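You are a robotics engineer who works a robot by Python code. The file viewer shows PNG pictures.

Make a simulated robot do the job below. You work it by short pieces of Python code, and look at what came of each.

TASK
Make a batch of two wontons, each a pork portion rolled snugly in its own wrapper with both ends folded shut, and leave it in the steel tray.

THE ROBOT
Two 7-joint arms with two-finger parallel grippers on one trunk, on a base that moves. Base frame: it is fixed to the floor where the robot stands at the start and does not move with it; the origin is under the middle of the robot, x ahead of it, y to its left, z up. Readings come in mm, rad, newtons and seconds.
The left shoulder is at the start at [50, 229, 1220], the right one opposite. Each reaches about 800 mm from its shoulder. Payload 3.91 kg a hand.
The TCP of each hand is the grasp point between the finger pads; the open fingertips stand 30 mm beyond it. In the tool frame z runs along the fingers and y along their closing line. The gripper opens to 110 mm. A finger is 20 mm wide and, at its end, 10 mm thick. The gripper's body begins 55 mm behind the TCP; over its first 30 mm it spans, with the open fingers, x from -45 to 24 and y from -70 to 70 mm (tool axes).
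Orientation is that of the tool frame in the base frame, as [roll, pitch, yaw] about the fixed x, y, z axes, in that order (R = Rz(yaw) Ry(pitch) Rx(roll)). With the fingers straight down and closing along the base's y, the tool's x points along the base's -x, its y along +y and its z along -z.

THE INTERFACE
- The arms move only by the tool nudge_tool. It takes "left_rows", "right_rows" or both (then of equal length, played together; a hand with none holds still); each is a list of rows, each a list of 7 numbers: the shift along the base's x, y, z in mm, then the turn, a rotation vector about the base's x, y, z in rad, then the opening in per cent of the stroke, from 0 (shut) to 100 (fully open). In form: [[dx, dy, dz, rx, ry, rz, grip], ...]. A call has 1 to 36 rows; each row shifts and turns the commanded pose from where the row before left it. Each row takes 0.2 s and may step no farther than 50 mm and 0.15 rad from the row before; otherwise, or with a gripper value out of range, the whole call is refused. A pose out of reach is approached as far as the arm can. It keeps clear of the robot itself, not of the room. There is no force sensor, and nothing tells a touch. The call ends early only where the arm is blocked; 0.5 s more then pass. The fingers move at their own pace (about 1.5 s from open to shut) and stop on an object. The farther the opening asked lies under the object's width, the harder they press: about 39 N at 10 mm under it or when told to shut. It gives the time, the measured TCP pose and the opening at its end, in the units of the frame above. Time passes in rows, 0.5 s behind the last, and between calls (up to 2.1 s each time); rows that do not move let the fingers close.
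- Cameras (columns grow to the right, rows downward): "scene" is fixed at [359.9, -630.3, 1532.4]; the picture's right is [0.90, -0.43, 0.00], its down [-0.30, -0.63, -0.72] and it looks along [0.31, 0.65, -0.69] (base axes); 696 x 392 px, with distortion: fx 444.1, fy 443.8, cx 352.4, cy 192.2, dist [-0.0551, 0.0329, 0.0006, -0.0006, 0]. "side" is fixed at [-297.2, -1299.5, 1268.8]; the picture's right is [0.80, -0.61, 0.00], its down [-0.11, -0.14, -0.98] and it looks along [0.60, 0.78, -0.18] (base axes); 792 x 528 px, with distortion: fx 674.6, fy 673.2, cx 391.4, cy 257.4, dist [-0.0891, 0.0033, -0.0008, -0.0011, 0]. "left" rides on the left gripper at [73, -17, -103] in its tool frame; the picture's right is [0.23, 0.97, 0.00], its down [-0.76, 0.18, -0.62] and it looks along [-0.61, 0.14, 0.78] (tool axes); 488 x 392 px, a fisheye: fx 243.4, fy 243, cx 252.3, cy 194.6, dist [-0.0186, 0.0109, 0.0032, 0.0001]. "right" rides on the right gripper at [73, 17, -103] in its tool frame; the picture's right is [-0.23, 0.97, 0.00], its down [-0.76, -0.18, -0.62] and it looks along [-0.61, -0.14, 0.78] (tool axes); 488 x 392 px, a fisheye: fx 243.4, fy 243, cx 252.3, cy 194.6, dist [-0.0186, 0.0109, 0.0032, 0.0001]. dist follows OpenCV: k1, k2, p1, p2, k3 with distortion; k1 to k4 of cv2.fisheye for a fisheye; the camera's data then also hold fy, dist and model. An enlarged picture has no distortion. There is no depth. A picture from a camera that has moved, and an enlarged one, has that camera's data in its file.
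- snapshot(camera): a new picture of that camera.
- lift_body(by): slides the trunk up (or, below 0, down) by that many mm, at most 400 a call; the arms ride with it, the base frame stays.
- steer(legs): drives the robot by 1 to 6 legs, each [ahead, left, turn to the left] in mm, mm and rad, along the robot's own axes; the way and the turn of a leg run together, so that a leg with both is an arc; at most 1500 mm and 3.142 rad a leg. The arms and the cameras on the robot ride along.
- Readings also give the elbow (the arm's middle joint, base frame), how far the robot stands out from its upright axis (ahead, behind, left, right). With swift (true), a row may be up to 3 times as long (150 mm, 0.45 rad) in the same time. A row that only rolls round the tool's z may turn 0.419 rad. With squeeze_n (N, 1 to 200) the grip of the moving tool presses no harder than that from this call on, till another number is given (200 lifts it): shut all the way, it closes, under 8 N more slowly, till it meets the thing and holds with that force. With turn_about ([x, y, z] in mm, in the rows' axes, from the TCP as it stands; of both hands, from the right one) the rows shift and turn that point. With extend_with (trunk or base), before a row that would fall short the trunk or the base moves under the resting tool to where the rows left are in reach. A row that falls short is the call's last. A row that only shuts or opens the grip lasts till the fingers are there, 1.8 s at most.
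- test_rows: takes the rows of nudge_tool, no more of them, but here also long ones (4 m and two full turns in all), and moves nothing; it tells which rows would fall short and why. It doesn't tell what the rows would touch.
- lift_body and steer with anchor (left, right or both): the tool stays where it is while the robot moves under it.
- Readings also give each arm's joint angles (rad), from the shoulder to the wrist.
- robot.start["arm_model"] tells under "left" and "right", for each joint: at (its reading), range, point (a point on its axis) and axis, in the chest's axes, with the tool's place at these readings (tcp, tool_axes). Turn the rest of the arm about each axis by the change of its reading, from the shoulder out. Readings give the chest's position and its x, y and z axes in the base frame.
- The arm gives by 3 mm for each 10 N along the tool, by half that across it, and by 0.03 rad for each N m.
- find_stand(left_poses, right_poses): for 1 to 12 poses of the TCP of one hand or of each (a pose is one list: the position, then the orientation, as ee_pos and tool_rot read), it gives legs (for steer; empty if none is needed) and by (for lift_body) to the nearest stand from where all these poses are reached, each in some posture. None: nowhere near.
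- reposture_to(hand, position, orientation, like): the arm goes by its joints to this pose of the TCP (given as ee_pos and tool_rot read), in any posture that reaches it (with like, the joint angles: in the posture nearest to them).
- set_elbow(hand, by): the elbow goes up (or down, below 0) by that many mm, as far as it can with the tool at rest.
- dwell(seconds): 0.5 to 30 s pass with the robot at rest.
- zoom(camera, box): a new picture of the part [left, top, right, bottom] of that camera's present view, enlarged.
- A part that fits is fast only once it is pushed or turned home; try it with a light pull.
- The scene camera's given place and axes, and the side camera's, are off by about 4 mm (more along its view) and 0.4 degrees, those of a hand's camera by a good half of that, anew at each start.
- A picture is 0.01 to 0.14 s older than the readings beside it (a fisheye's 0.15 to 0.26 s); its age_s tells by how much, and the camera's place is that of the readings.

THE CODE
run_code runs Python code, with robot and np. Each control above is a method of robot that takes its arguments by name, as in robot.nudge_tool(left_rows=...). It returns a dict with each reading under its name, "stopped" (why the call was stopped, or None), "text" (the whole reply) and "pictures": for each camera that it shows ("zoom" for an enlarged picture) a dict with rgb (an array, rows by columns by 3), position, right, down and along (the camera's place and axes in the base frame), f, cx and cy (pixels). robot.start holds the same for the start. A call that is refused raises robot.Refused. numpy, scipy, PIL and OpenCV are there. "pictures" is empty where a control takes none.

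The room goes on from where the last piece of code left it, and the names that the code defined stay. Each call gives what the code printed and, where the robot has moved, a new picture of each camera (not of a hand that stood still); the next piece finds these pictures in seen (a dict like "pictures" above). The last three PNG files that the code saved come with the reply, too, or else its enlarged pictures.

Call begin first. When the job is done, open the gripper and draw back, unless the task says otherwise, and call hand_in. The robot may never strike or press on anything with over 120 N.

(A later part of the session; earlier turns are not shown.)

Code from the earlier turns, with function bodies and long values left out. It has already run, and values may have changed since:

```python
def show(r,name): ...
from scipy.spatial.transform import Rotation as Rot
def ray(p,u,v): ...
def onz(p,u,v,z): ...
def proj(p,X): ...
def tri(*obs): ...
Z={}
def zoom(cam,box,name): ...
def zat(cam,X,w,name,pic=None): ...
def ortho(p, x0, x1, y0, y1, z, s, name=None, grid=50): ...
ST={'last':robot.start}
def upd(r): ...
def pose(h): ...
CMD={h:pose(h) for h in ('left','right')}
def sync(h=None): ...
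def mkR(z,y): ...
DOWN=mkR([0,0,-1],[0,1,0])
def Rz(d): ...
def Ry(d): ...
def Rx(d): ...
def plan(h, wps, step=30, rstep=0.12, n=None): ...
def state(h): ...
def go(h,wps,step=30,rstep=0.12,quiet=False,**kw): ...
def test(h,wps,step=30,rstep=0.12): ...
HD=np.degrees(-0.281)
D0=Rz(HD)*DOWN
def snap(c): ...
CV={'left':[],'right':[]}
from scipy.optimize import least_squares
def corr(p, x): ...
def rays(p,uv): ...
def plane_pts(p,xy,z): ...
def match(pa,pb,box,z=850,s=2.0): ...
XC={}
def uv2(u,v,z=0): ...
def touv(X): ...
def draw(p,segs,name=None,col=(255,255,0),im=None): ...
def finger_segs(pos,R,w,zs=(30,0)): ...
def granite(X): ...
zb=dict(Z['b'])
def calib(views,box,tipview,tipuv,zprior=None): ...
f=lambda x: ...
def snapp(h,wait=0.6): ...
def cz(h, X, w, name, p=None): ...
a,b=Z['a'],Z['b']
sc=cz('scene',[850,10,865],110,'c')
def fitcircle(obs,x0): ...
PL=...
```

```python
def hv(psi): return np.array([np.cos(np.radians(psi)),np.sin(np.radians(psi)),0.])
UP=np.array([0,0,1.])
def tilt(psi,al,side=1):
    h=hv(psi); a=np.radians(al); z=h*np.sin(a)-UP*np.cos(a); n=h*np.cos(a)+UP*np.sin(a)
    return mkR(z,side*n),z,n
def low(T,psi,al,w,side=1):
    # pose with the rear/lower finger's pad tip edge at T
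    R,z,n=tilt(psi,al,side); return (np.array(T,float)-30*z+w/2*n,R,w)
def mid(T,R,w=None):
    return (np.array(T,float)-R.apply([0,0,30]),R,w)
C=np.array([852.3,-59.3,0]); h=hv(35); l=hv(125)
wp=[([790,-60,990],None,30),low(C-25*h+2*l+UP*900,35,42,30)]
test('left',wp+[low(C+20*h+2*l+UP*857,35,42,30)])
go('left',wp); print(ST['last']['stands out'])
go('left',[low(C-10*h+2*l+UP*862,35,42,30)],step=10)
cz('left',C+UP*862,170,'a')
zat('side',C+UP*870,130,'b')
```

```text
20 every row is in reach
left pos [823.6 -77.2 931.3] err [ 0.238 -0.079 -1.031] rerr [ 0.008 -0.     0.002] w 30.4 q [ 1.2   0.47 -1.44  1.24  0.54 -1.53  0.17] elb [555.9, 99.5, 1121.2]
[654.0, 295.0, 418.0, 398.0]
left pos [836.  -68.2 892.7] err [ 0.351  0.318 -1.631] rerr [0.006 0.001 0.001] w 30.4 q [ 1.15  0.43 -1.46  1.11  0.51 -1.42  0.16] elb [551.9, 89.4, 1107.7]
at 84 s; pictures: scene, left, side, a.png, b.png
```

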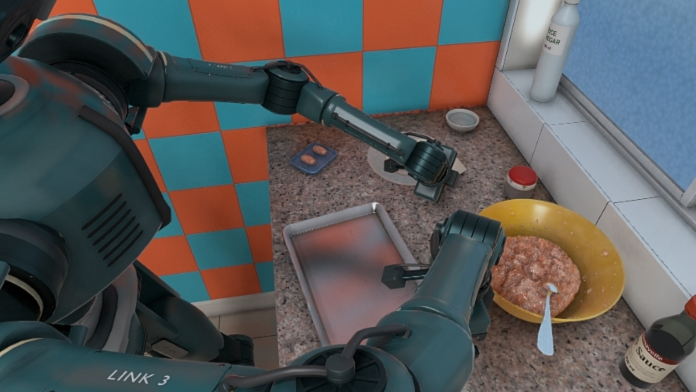

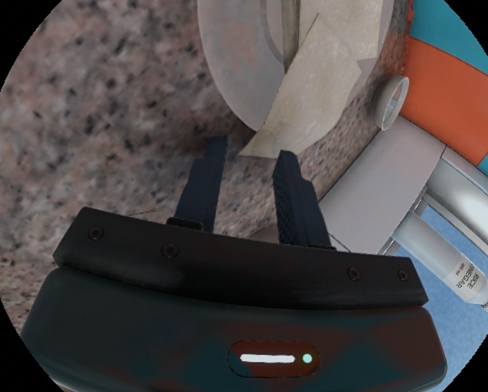

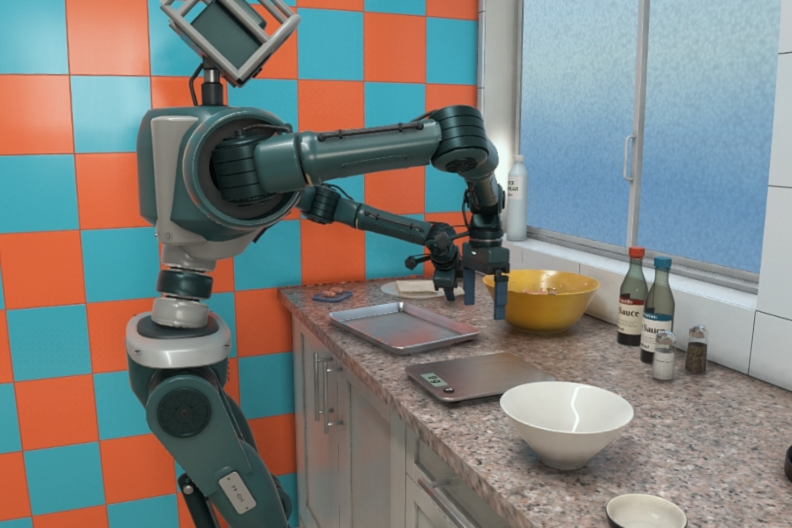

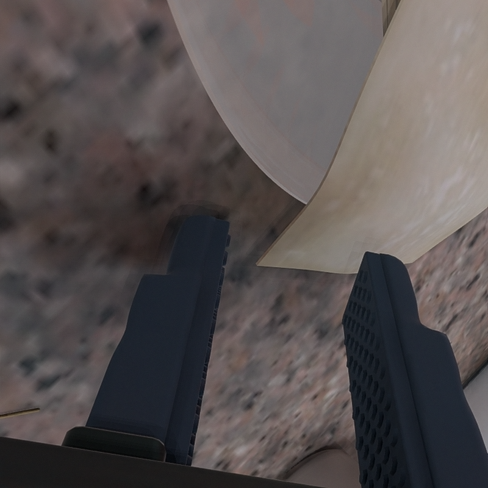

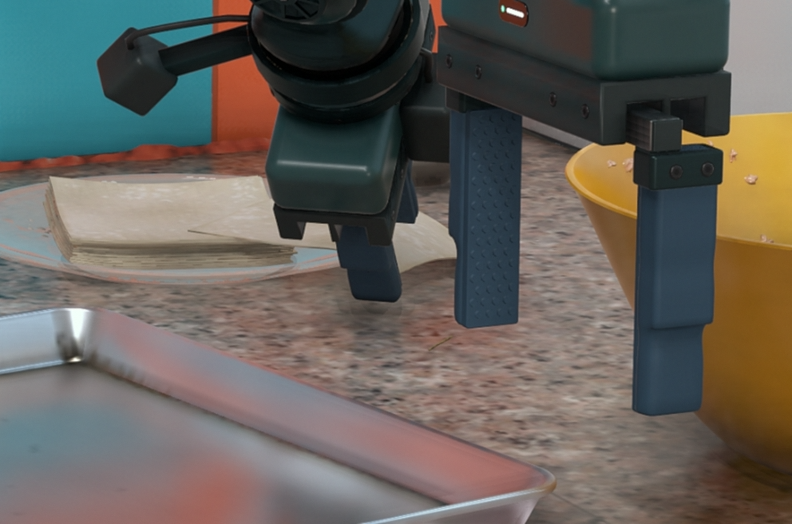

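```python
def tipnow(hd,w=None):
    p,R=pose(hd); w=ST['last'][hd+'_gripper_width'] if w is None else w
    return p+R.apply([0,-w/2,30]),p+R.apply([0,w/2,30])
go('left',[low(C-6*h+2*l+UP*857.3,35,42,30)],step=5); print(tipnow('left'))
go('left',[low(C+4*h+2*l+UP*857.0,35,42,30)],step=3); print(tipnow('left'))
cz('left',C+UP*862,130,'a')
go('left',[low(C+10*h+2*l+UP*857.5,35,42,30)],step=3); print(tipnow('left'))
cz('left',C+UP*862,130,'b')
```

```text
left pos [839.6 -66.3 890. ] err [ 0.674 -0.077  0.369] rerr [ 0.004 -0.     0.001] w 30.3 q [ 1.15  0.42 -1.45  1.08  0.51 -1.4   0.15] elb [551.4, 88.3, 1107.2]
(array([846.826, -61.107, 857.591]), array([865.247, -48.247, 877.923]))
left pos [846.2 -62.  890.2] err [-0.917 -1.512  0.869] rerr [-0.001  0.003  0.001] w 30.5 q [ 1.15  0.42 -1.45  1.05  0.52 -1.38  0.13] elb [556.9, 85.8, 1106.6]
(array([853.27 , -56.996, 857.68 ]), array([871.872, -43.958, 878.033]))
left pos [852.3 -57.5 888.9] err [ 0.268 -0.454 -0.931] rerr [0.001 0.002 0.003] w 30.5 q [ 1.18  0.42 -1.48  1.03  0.55 -1.35  0.13] elb [557.3, 83.5, 1110.7]
(array([859.394, -52.418, 856.398]), array([877.948, -39.383, 876.796]))
at 88 s; pictures: scene, left, side, a.png, b.png
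```

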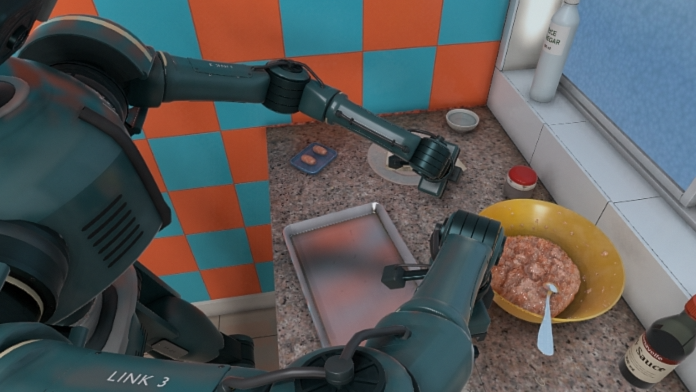

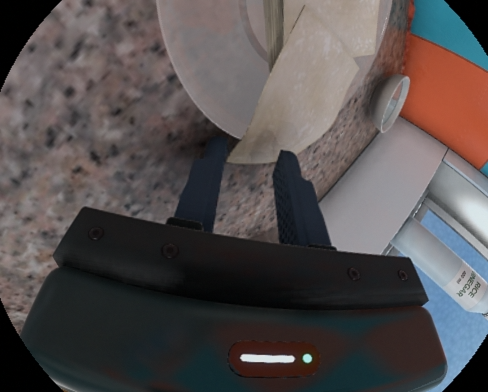

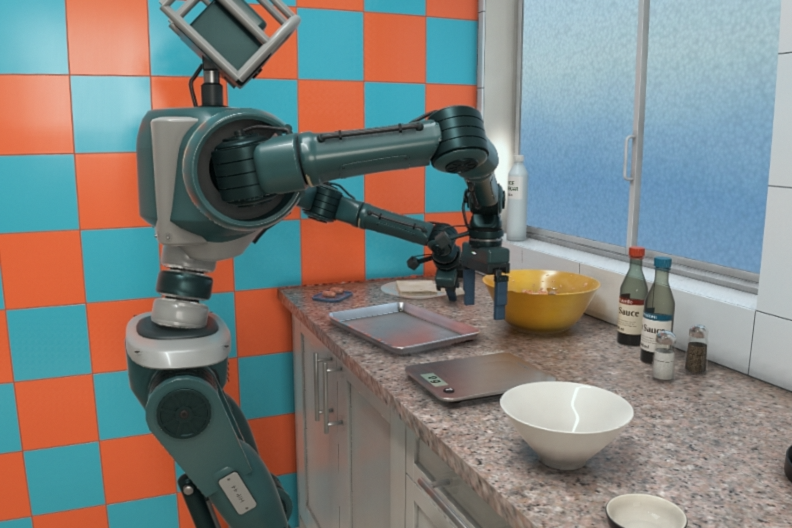

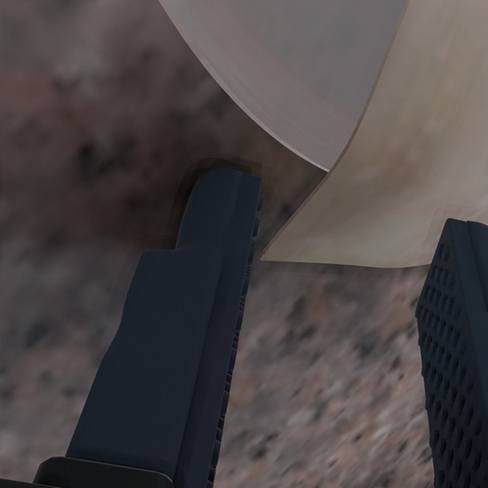

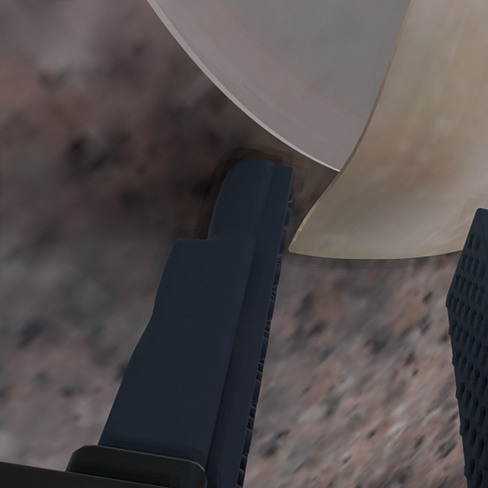

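```python
go('left',[low(C+10*h+2*l+UP*863,35,42,30)],step=3); print(tipnow('left'))
cz('left',C+UP*865,130,'a')
go('left',[low(C+13*h+2*l+UP*867,35,45,30)],step=3); print(tipnow('left'))
cz('left',C+UP*865,130,'b')
```

```text
left pos [853.6 -55.9 894.7] err [ 1.568  1.146 -0.631] rerr [ 0.004 -0.     0.   ] w 30.5 q [ 1.18  0.43 -1.48  1.04  0.55 -1.36  0.13] elb [555.8, 85.8, 1111.8]
(array([860.771, -50.757, 862.224]), array([879.325, -37.83 , 882.69 ]))
left pos [853.8 -56.4 896.9] err [ 0.687 -0.111 -1.92 ] rerr [ 0.001 -0.005 -0.006] w 30.5 q [ 1.18  0.43 -1.5   1.06  0.5  -1.37  0.16] elb [551.4, 89.9, 1109.6]
(array([862.55 , -50.424, 864.958]), array([880.169, -38.183, 886.637]))
at 90 s; pictures: scene, left, side, a.png, b.png
```

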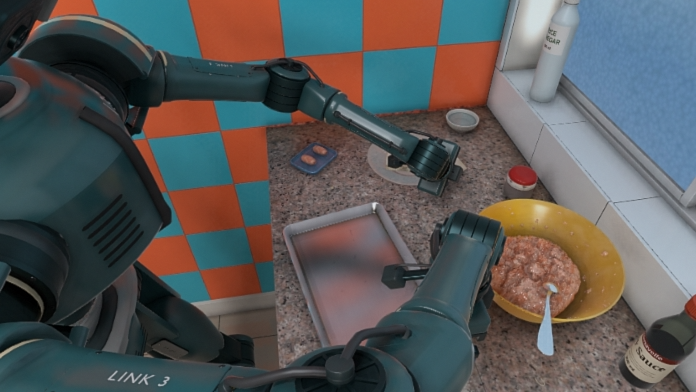

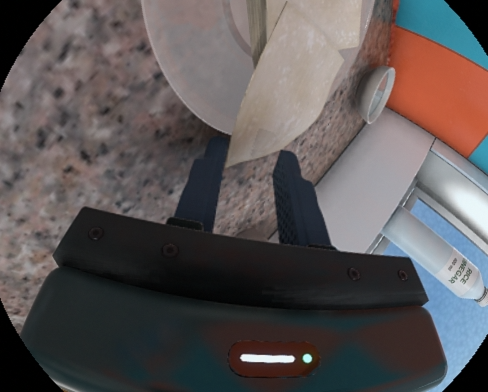

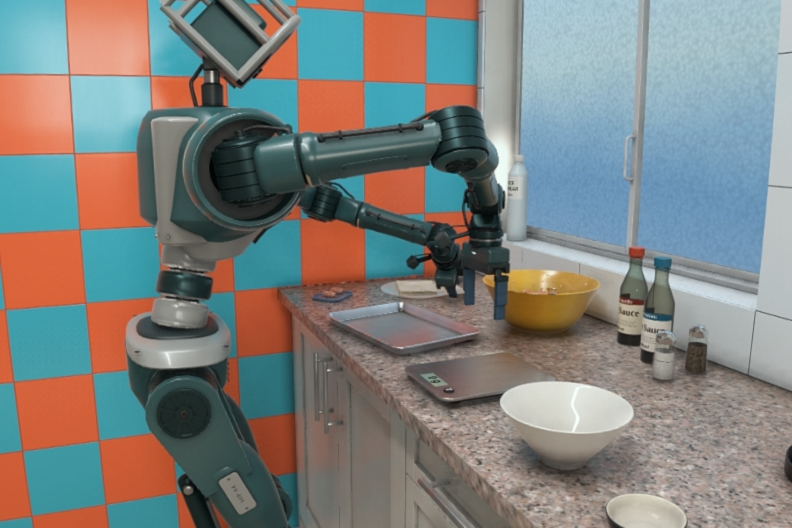

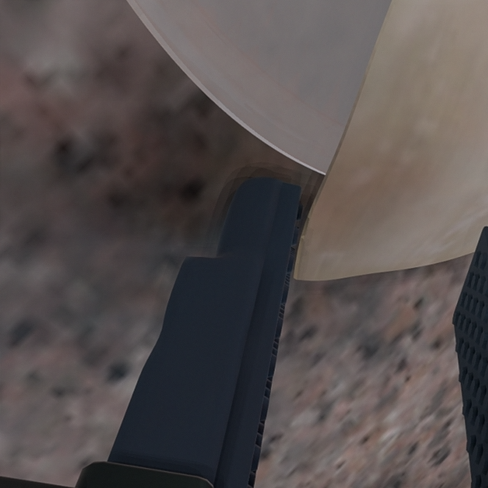

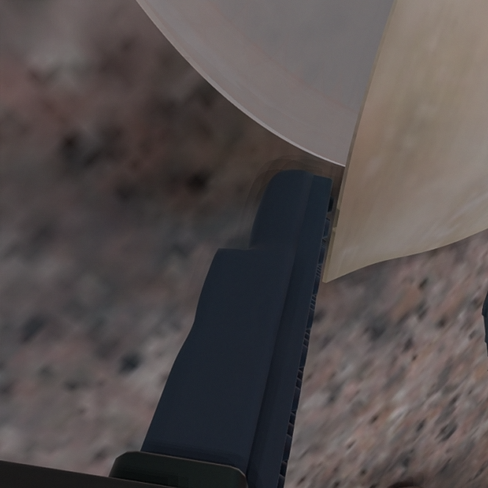

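```python
go('left',[low(C+18*h+2*l+UP*868,35,54,30)],step=3,rstep=0.06); print(tipnow('left'))
cz('left',C+10*h+UP*868,150,'a')
T=C+18*h+2*l+UP*868.5
go('left',[low(T,35,54,w) for w in (25,20,15,10,5,0)]+[(None,None,0)],squeeze_n=8); print(tipnow('left'))
cz('left',C+10*h+UP*868,150,'b')
```

```text
left pos [853.9 -56.3 896.8] err [ 0.661 -0.099 -0.969] rerr [-0.001 -0.004 -0.004] w 30.5 q [ 1.17  0.41 -1.57  1.07  0.35 -1.4   0.27] elb [551.6, 81.5, 1104.3]
(array([866.598, -47.587, 866.877]), array([881.216, -37.341, 891.608]))
left pos [846.9 -61.  885.9] err [ 0.884  0.258 -0.234] rerr [-0.002 -0.001 -0.002] w 5.1 q [ 1.14  0.39 -1.57  1.07  0.34 -1.41  0.29] elb [551.4, 79.0, 1099.5]
(array([865.6  , -48.001, 866.206]), array([868.053, -46.279, 870.332]))
at 95 s; pictures: scene, left, side, a.png, b.png
```

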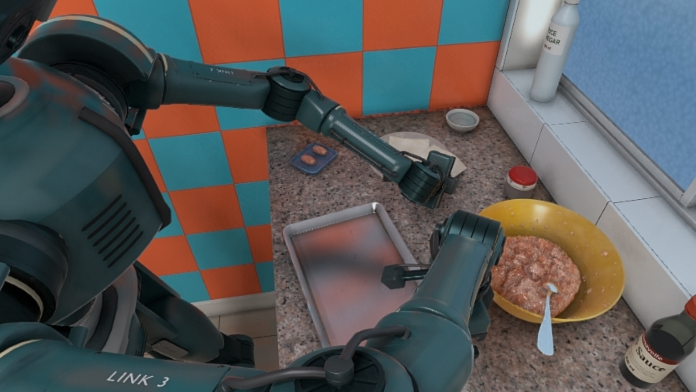

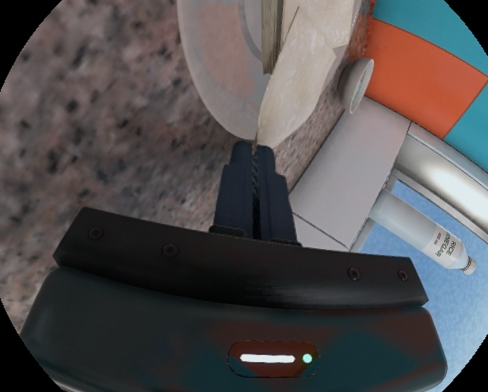

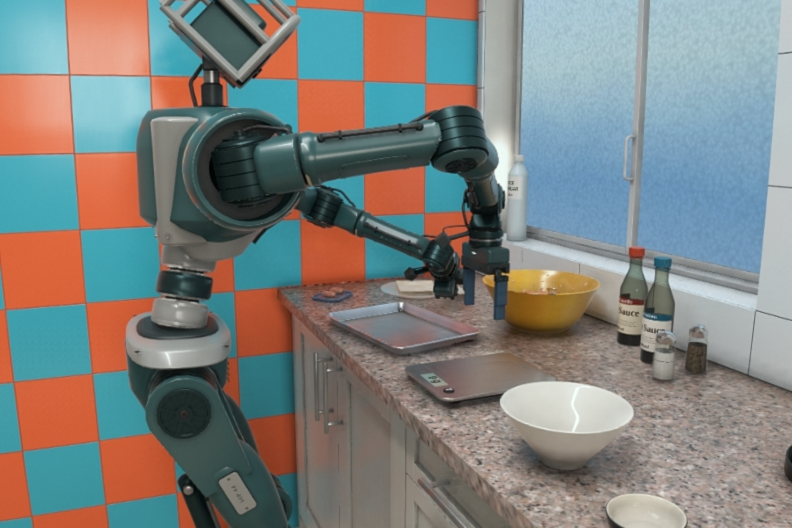

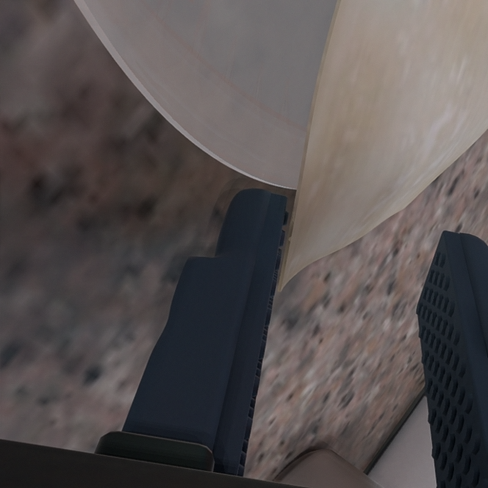

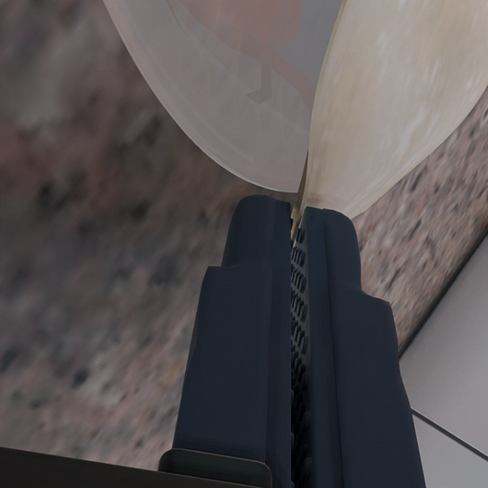

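```python
upd(robot.dwell(seconds=1)); state('left')
cz('left',C+15*h+UP*868,90,'a')
zat('scene',[880,0,870],110,'b')
```

```text
left pos [846.6 -60.5 888.1] err [0.584 0.758 1.966] rerr [ 0.002 -0.003 -0.004] w 2.0 q [ 1.15  0.39 -1.57  1.07  0.33 -1.41  0.29] elb [550.9, 77.1, 1100.6]
at 96 s; pictures: scene, side, a.png, b.png
```

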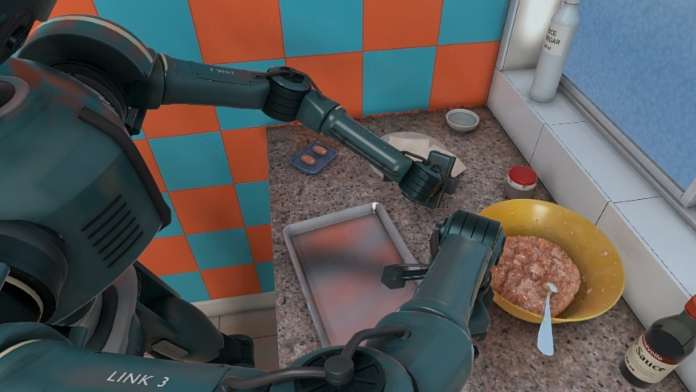

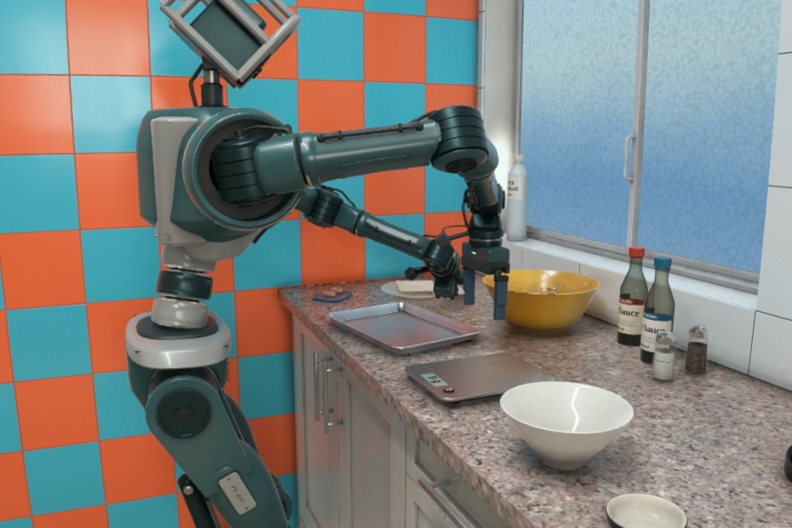

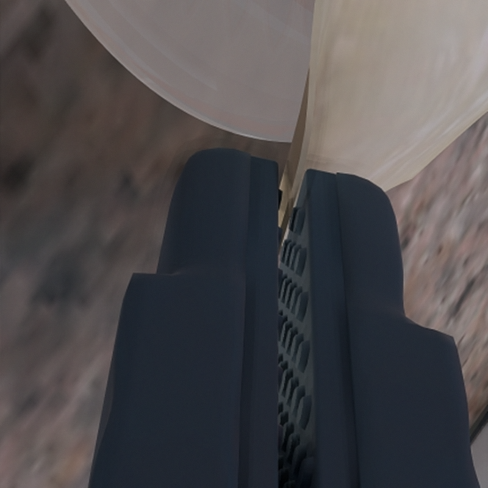

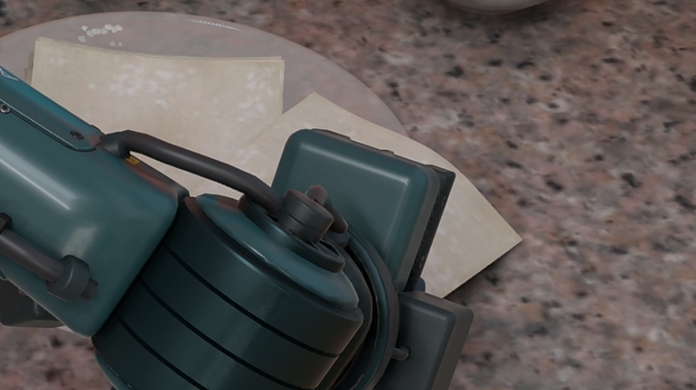

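```python
T1=T+np.array([-6,-16,4.])
go('left',[low(T+UP*3,35,54,0),low(T1,35,54,0)],step=4)
cz('left',T1+20*hv(65),200,'a')
T2=T1+np.array([3,7,6.])
go('left',[low(T2,45,15,0)],step=4,rstep=0.08)
cz('left',T2+20*hv(65)-UP*8,200,'b')
go('left',[(None,None,24),(None,None,24)],squeeze_n=15)
cz('left',T2+20*hv(65)-UP*8,200,'c')
```

```text
left pos [838.8 -76.5 889.6] err [-1.216  0.758 -0.534] rerr [ 0.002 -0.003 -0.004] w 2.0 q [ 1.15  0.36 -1.56  1.07  0.33 -1.44  0.29] elb [549.8, 69.0, 1097.7]
left pos [856.7 -61.1 905.8] err [-0.707  0.728 -1.678] rerr [-0.001 -0.005 -0.002] w 2.0 q [ 1.23  0.32 -1.2   0.66  0.91 -1.42 -0.17] elb [562.7, 53.1, 1126.4]
left pos [856.7 -61.5 906. ] err [-0.707  0.328 -1.478] rerr [ 0.001 -0.006 -0.002] w 23.8 q [ 1.23  0.32 -1.2   0.66  0.91 -1.42 -0.17] elb [561.2, 52.5, 1126.7]
at 103 s; pictures: scene, left, side, a.png, b.png, c.png
```

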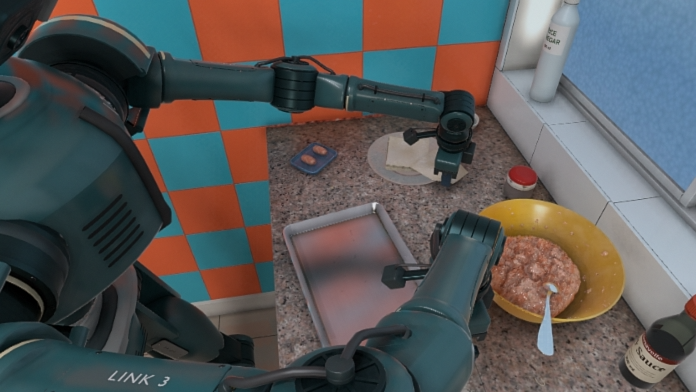

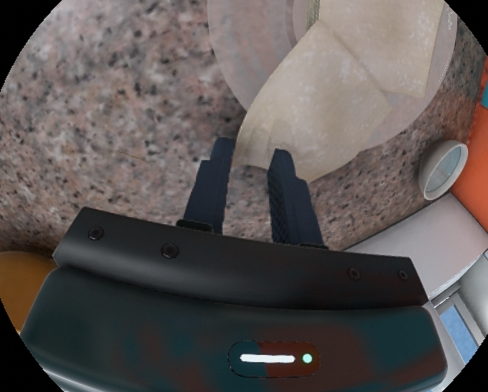

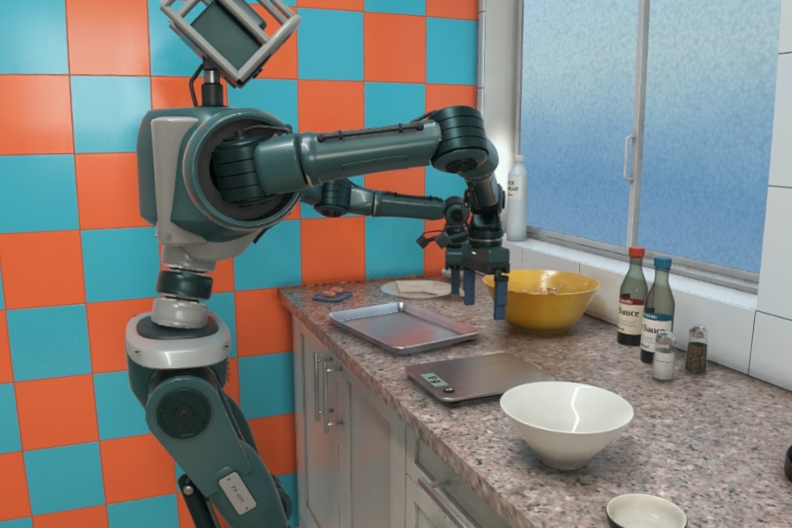

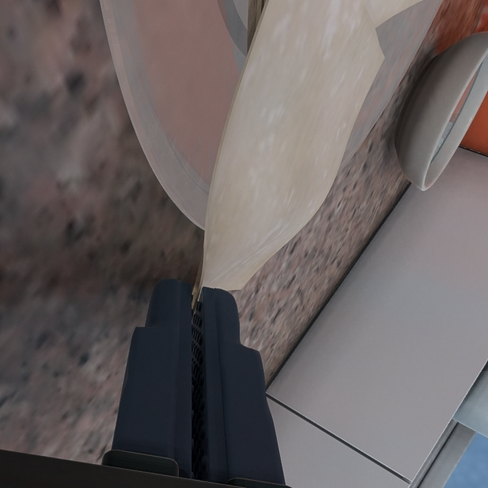

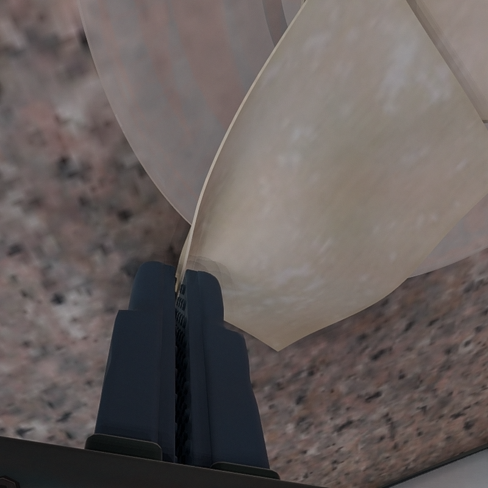

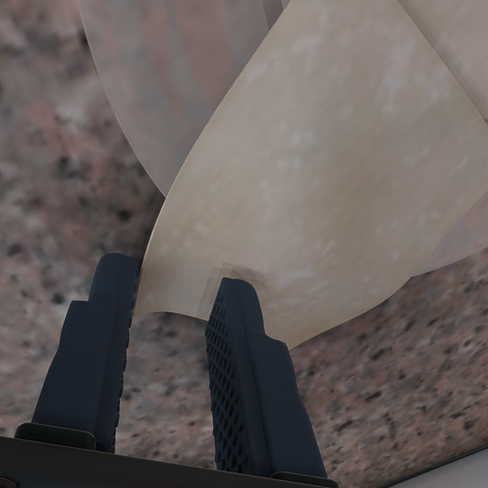

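```python
p0,R0=CMD['left']
go('left',[(p0-12*hv(45),None,24)],step=4)
a=cz('left',T2+10*hv(65)-UP*8,160,'a')
go('left',[(p0-25*hv(45)+UP*25,None,80),([800,-60,940],Rz(HD)*Ry(-25)*DOWN,100)],step=15)
b=cz('left',[865,-30,865],200,'b')
c=cz('side',[860,-20,868],120,'c')
```

```text
left pos [848.5 -70.6 905.3] err [-0.422 -0.287 -2.178] rerr [ 0.001 -0.006 -0.002] w 23.8 q [ 1.22  0.33 -1.2   0.72  0.9  -1.44 -0.13] elb [560.6, 56.5, 1123.5]
left pos [799.7 -57.8 939.4] err [-0.3  2.2 -0.6] rerr [-0.003 -0.006  0.002] w 99.5 q [ 0.97  0.73 -1.01  1.48  0.87 -1.29  0.64] elb [521.0, 183.7, 1096.1]
at 108 s; pictures: scene, left, side, a.png, b.png, c.png
```

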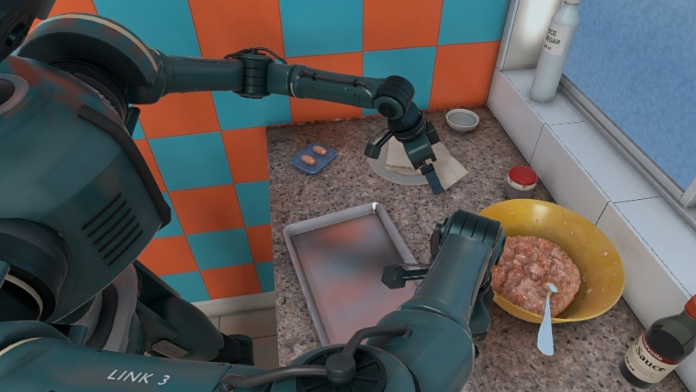

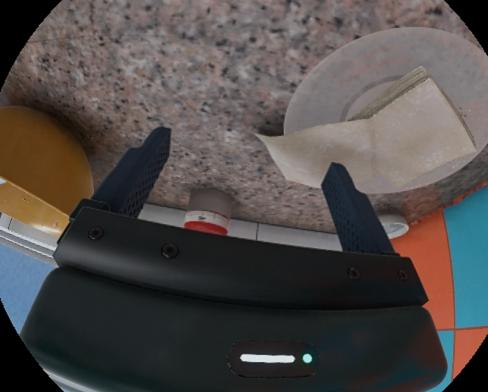

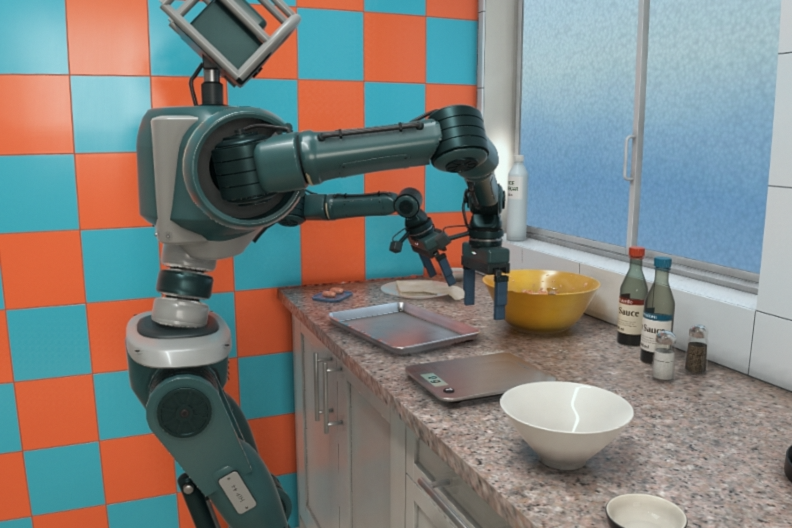

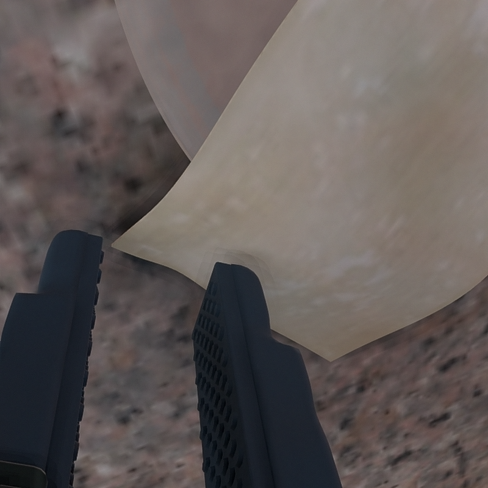

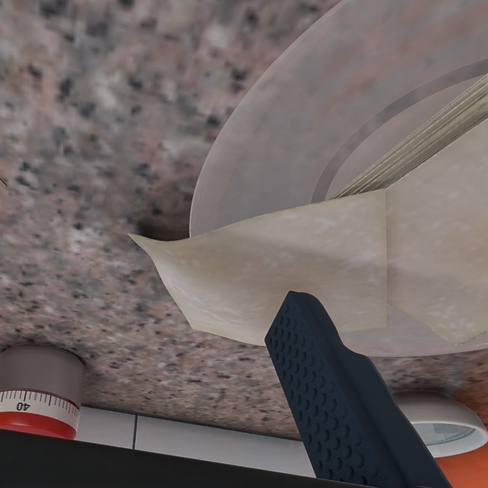

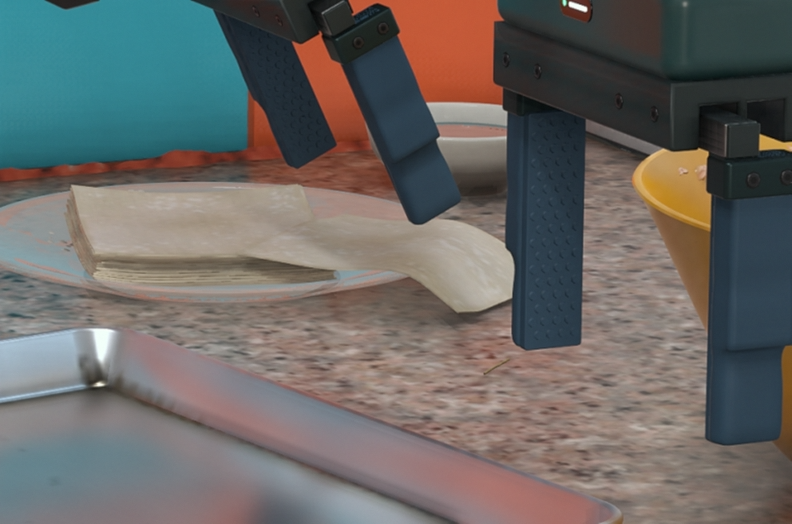

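```python
print('near',*tri((a,111,245),(b,128,234)))
print('right',*tri((a,332,361),(b,193,329)))
go('left',[([850,-55,935],Rz(HD+50)*Ry(-10)*DOWN)])
d=cz('left',[870,-30,865],200,'a')
```

```text
near [852.563 -68.42  856.049] [0.2, 0.2]
right [944.093 -35.081 848.853] [0.0, 0.0]
left pos [850.  -52.9 934.1] err [ 0.   2.1 -0.9] rerr [ 0.008  0.001 -0.001] w 99.5 q [ 1.18  0.37 -0.96  0.78  0.83 -1.54  1.15] elb [558.6, 71.2, 1121.1]
at 110 s; pictures: scene, left, side, a.png
```

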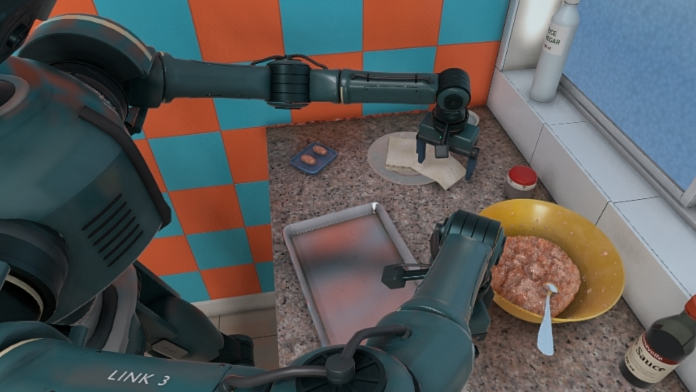

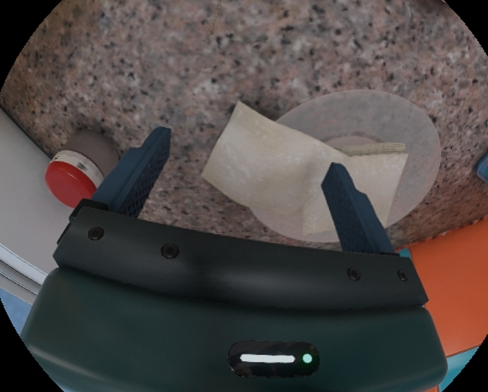

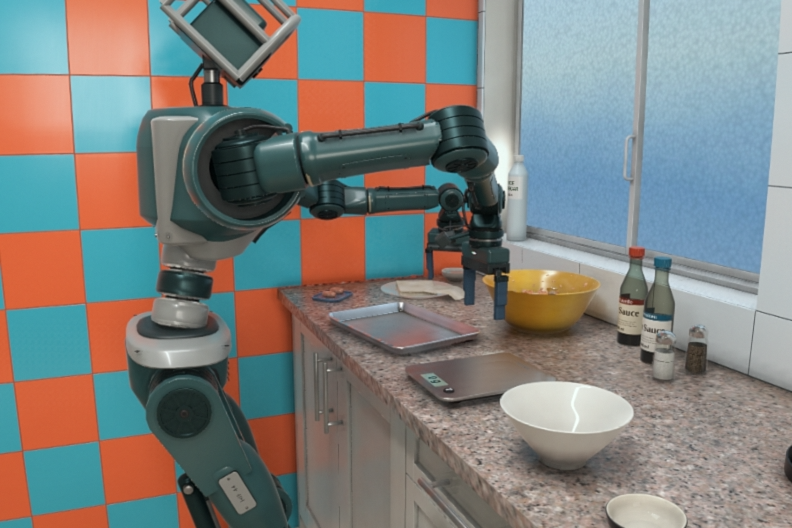

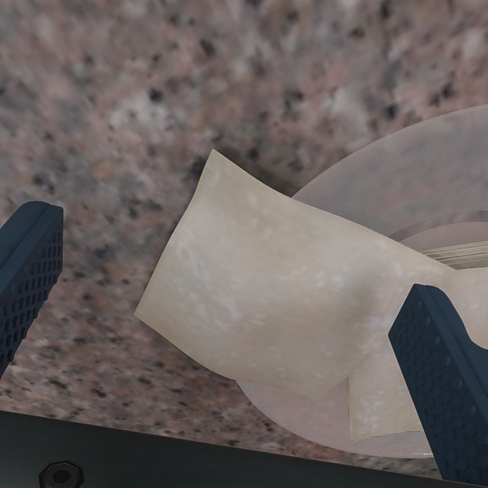

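```python
print(tri((a,111,245),(b,128,234),(d,213,149)))
C=np.array([852.6,-68.2,0]); h=hv(45); l=hv(135)
go('left',[([820,-85,950],None,30),low(C-12*h+1*l+UP*885,45,24,30)],squeeze_n=200,quiet=True)
go('left',[low(C-6*h+1*l+UP*855,45,24,30)],step=6); print(tipnow('left'))
go('left',[low(C+3*h+1*l+UP*854.3,45,24,30)],step=3); print(tipnow('left'))
cz('left',C+UP*860+5*h,130,'a')
go('left',[low(C+5*h+1*l+UP*860,45,28,30),low(C+9*h+1*l+UP*864,45,40,30)],step=2,rstep=0.05); print(tipnow('left'))
cz('left',C+UP*865+8*h,130,'b')
```

```text
(array([849.395, -68.031, 859.047]), [1.2, 0.4, 1.1])
left pos [847.6 -71.4 887.8] err [-1.112 -0.726 -0.707] rerr [ 0.003 -0.002 -0.001] w 29.8 q [ 1.18  0.32 -1.27  0.78  0.77 -1.41 -0.  ] elb [555.9, 52.4, 1112.5]
(array([846.666, -72.284, 854.328]), array([865.916, -53.098, 866.55 ]))
left pos [854.1 -64.8 887.8] err [-0.976 -0.49  -0.007] rerr [ 0.002 -0.001 -0.001] w 29.7 q [ 1.19  0.31 -1.27  0.74  0.77 -1.39 -0.04] elb [560.1, 51.4, 1113.1]
(array([853.151, -65.699, 854.351]), array([872.353, -46.56 , 866.478]))
left pos [850.8 -67.  896.1] err [-1.946 -0.361 -0.523] rerr [-0.004 -0.002 -0.001] w 29.5 q [ 1.19  0.32 -1.43  0.87  0.58 -1.44  0.19] elb [555.3, 48.8, 1110.4]
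(array([856.509, -61.488, 863.626]), array([872.475, -45.454, 882.553]))
at 119 s; pictures: scene, left, side, a.png, b.png
```

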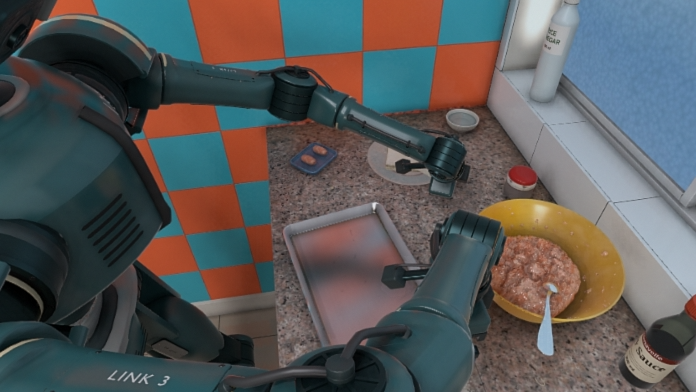

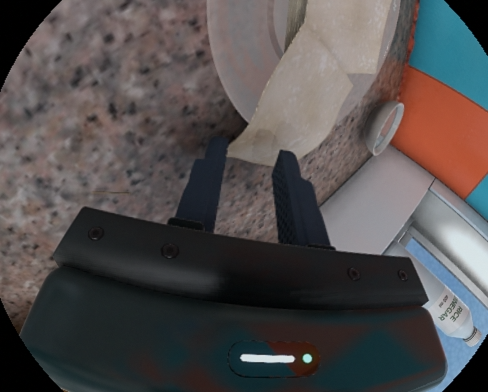

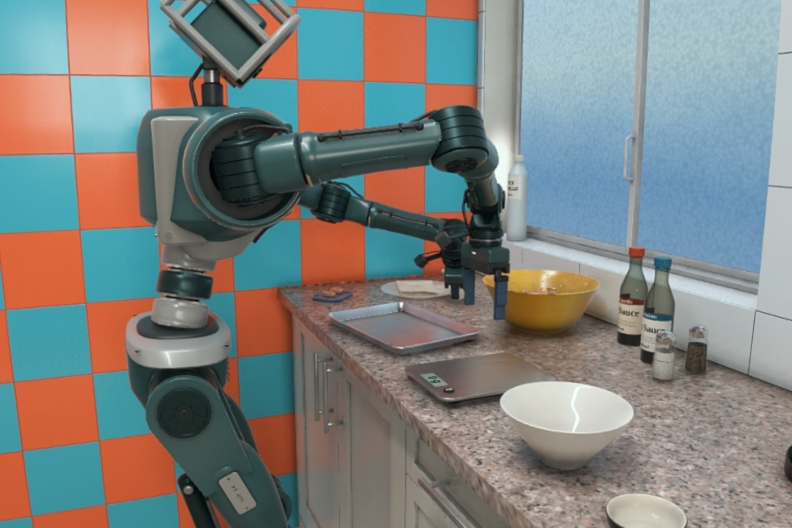

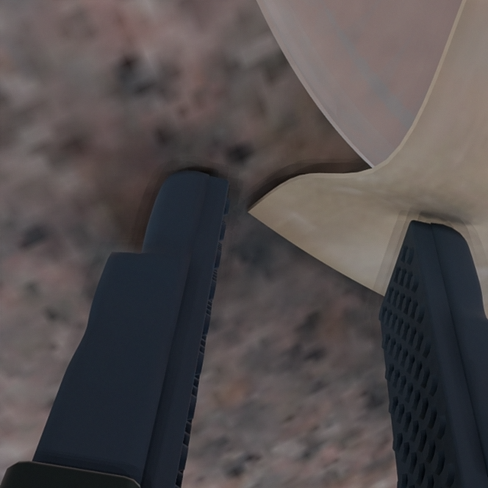

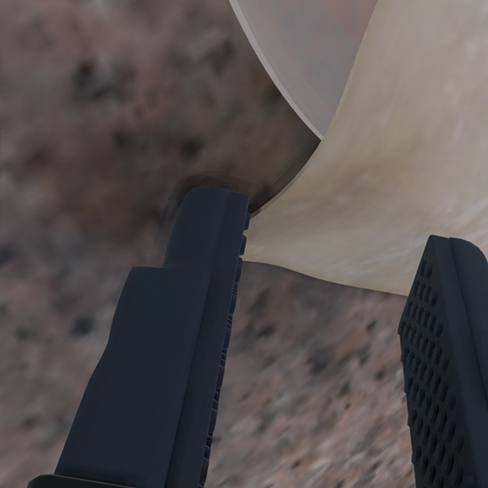

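```python
go('left',[low(C-8*h+1*l+UP*866,45,35,50)],step=5)
a=cz('left',C+UP*858+5*h,130,'a')
go('left',[([800,-60,925],Rz(HD)*Ry(-30)*DOWN,100)],step=15)
b=cz('left',[855,-55,860],140,'b')
c=cz('side',[860,-40,860],90,'c')
```

```text
left pos [847.9 -70.4 904.3] err [-0.649  0.436 -0.614] rerr [-0.001 -0.005  0.001] w 49.7 q [ 1.2   0.34 -1.39  0.9   0.65 -1.46  0.14] elb [558.6, 55.1, 1115.7]
left pos [798.5 -59.1 924.1] err [-1.5  0.9 -0.9] rerr [ 0.004 -0.005  0.002] w 99.9 q [ 0.94  0.76 -1.06  1.53  0.8  -1.18  0.7 ] elb [510.7, 194.0, 1090.1]
at 124 s; pictures: scene, left, side, a.png, b.png, c.png
```

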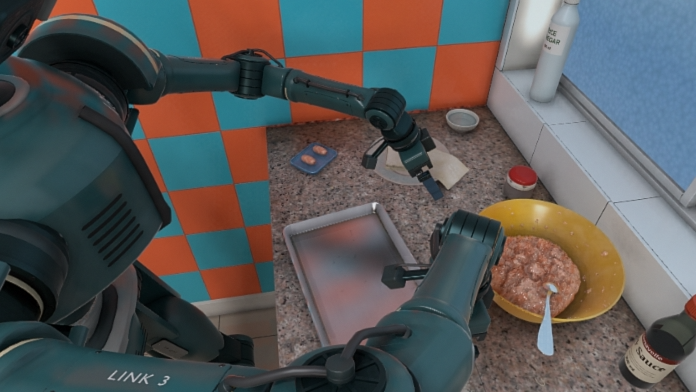

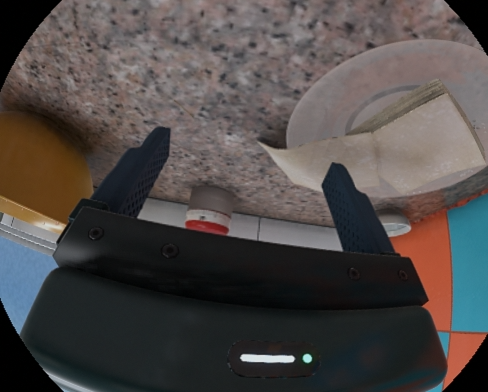

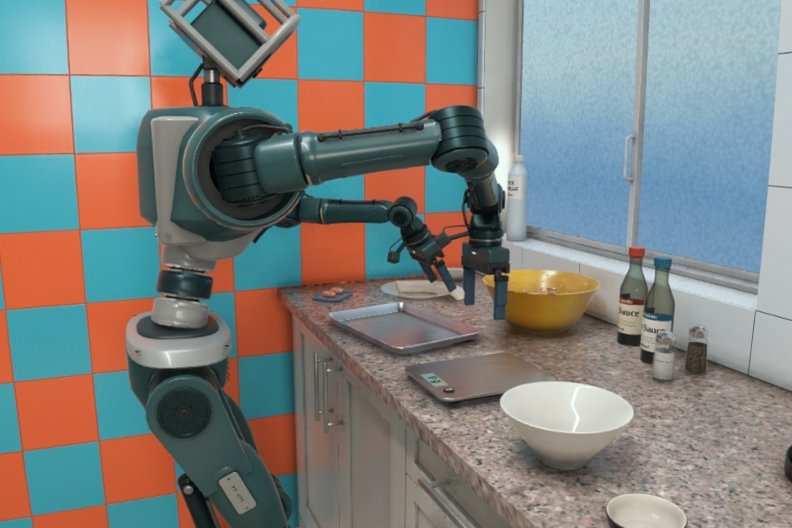

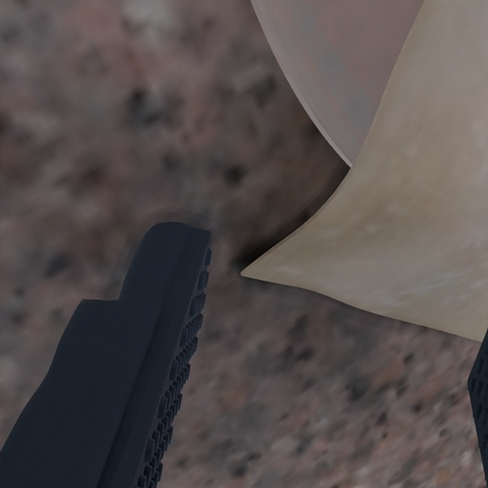

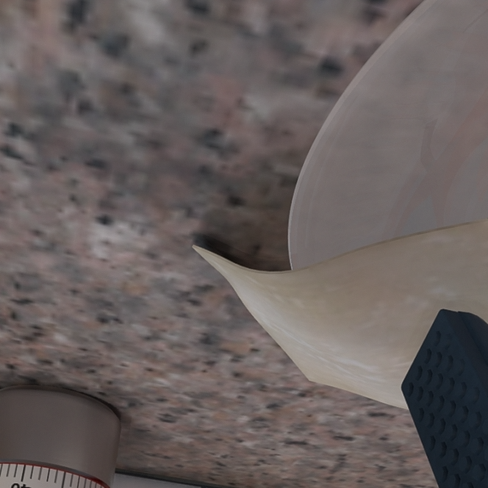

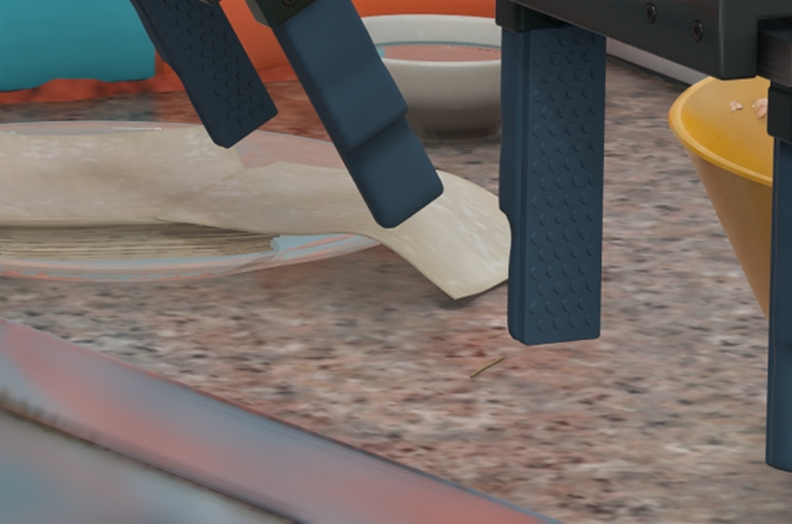

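```python
print('near',*tri((a,241,273),(b,193,246)))
def epi(pa,uvs,pb,polyb):
    # points on a curve in a matched to a polyline in b
    polyb=np.array(polyb,float); out=[]
    pts=np.vstack([np.linspace(polyb[i],polyb[i+1],30) for i in range(len(polyb)-1)])
    for uv in uvs:
        best=min((tri((pa,*uv),(pb,*q)) for q in pts),key=lambda t:t[1][0]); out.append(best[0]); print(uv,best)
    return out
epi(a,[(275,247),(310,218),(335,188),(350,167),(375,112),(395,60)],b,[(193,246),(220,258),(245,268),(270,272),(292,270),(330,260),(380,244),(430,232),(488,221)]);
```

```text
near [862.35  -68.042 850.465] [0.5, 0.5]
(275, 247) (array([856.57 , -60.387, 857.611]), [0.1, 0.1])
(310, 218) (array([851.407, -52.462, 864.068]), [0.0, 0.0])
(335, 188) (array([846.63 , -46.36 , 868.058]), [0.0, 0.0])
(350, 167) (array([844.732, -42.342, 868.901]), [0.0, 0.0])
(375, 112) (array([838.486, -34.27 , 870.368]), [0.0, 0.0])
(395, 60) (array([833.351, -27.412, 870.745]), [0.0, 0.0])
at 124 s; pictures: none, as the robot has not moved
```

```python
zs=dict(zoom('side',[380,265,480,315],'c')); zs['tcp']=(np.zeros(3),Rot.identity())
K3=np.array([[852.3,-59.3,860.3],[941.2,-26.9,851]]); k2=np.array([[581,318],[710,293.]])
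f=lambda x: np.concatenate([(proj(corr(zs,x),K3)-k2).ravel()/3,x[:3]/4,x[3:]/0.007])
s=least_squares(f,np.zeros(6),x_scale=[1,1,1,.005,.005,.005]); print(s.x,f(np.zeros(6))[:4]*3,s.fun[:4]*3); XC['side']=s.x
go('left',[([760,30,980],D0,100)],step=20,quiet=True)
c=cz('side',[860,-40,860],90,'c')
e=cz('scene',[860,-40,860],80,'b')
```

```text
[ 0.12  -0.299 -0.54  -0.001 -0.001 -0.001] [6.836 6.883 6.099 3.092] [ 0.365  1.787 -0.33  -1.763]
at 127 s; pictures: scene, left, side, c.png, b.png
```

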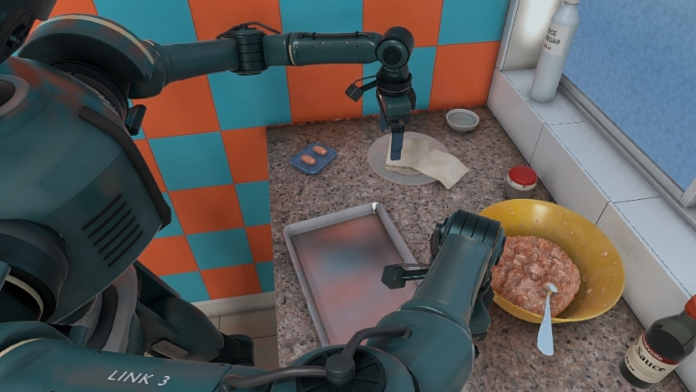

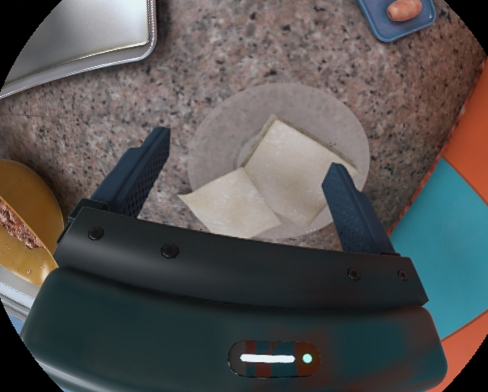

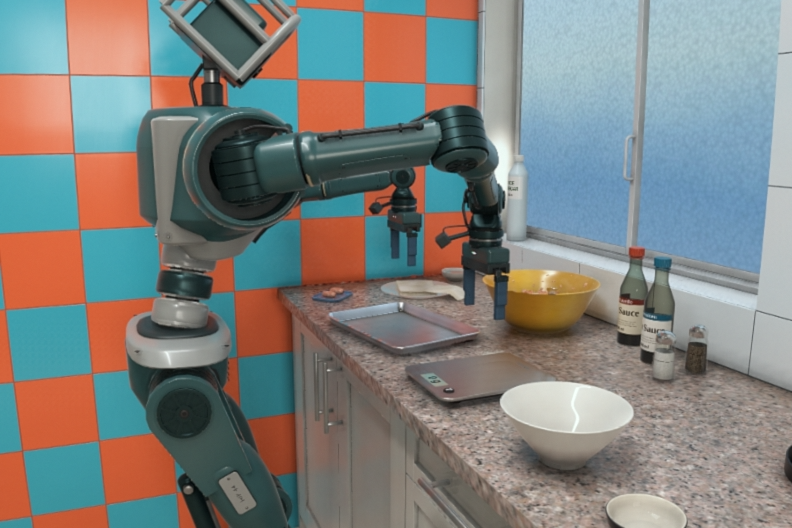

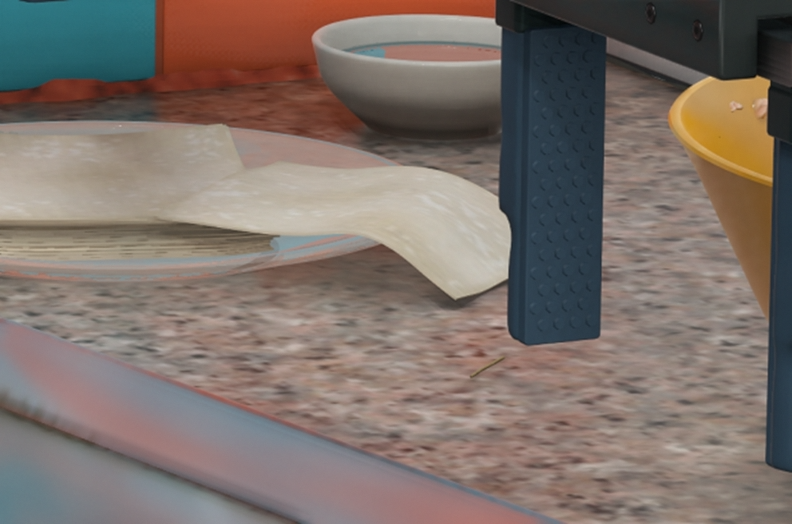

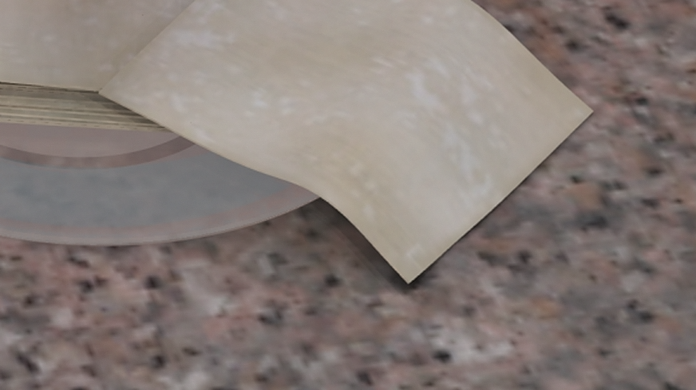

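```python
print(tri((a,241,273),(b,193,246),(c,456,299),(e,408,283)))
print(tri((c,456,299),(e,408,283)))
print(tri((a,241,273),(c,456,299)),tri((a,241,273),(e,408,283)))
print('left corner',tri((c,156,218),(e,98,93)), onz(e,594,111,851))
```

```text
(array([860.241, -68.071, 852.225]), [0.5, 0.8, 0.6, 0.8])
(array([858.766, -69.773, 853.326]), [0.3, 0.3])
(array([859.567, -68.502, 853.012]), [0.1, 0.1]) (array([860.431, -68.56 , 851.786]), [0.3, 0.3])
left corner (array([814.831,  15.569, 868.095]), [0.2, 0.2]) [945.404 -32.52  851.   ]
at 127 s; pictures: none, as the robot has not moved
```

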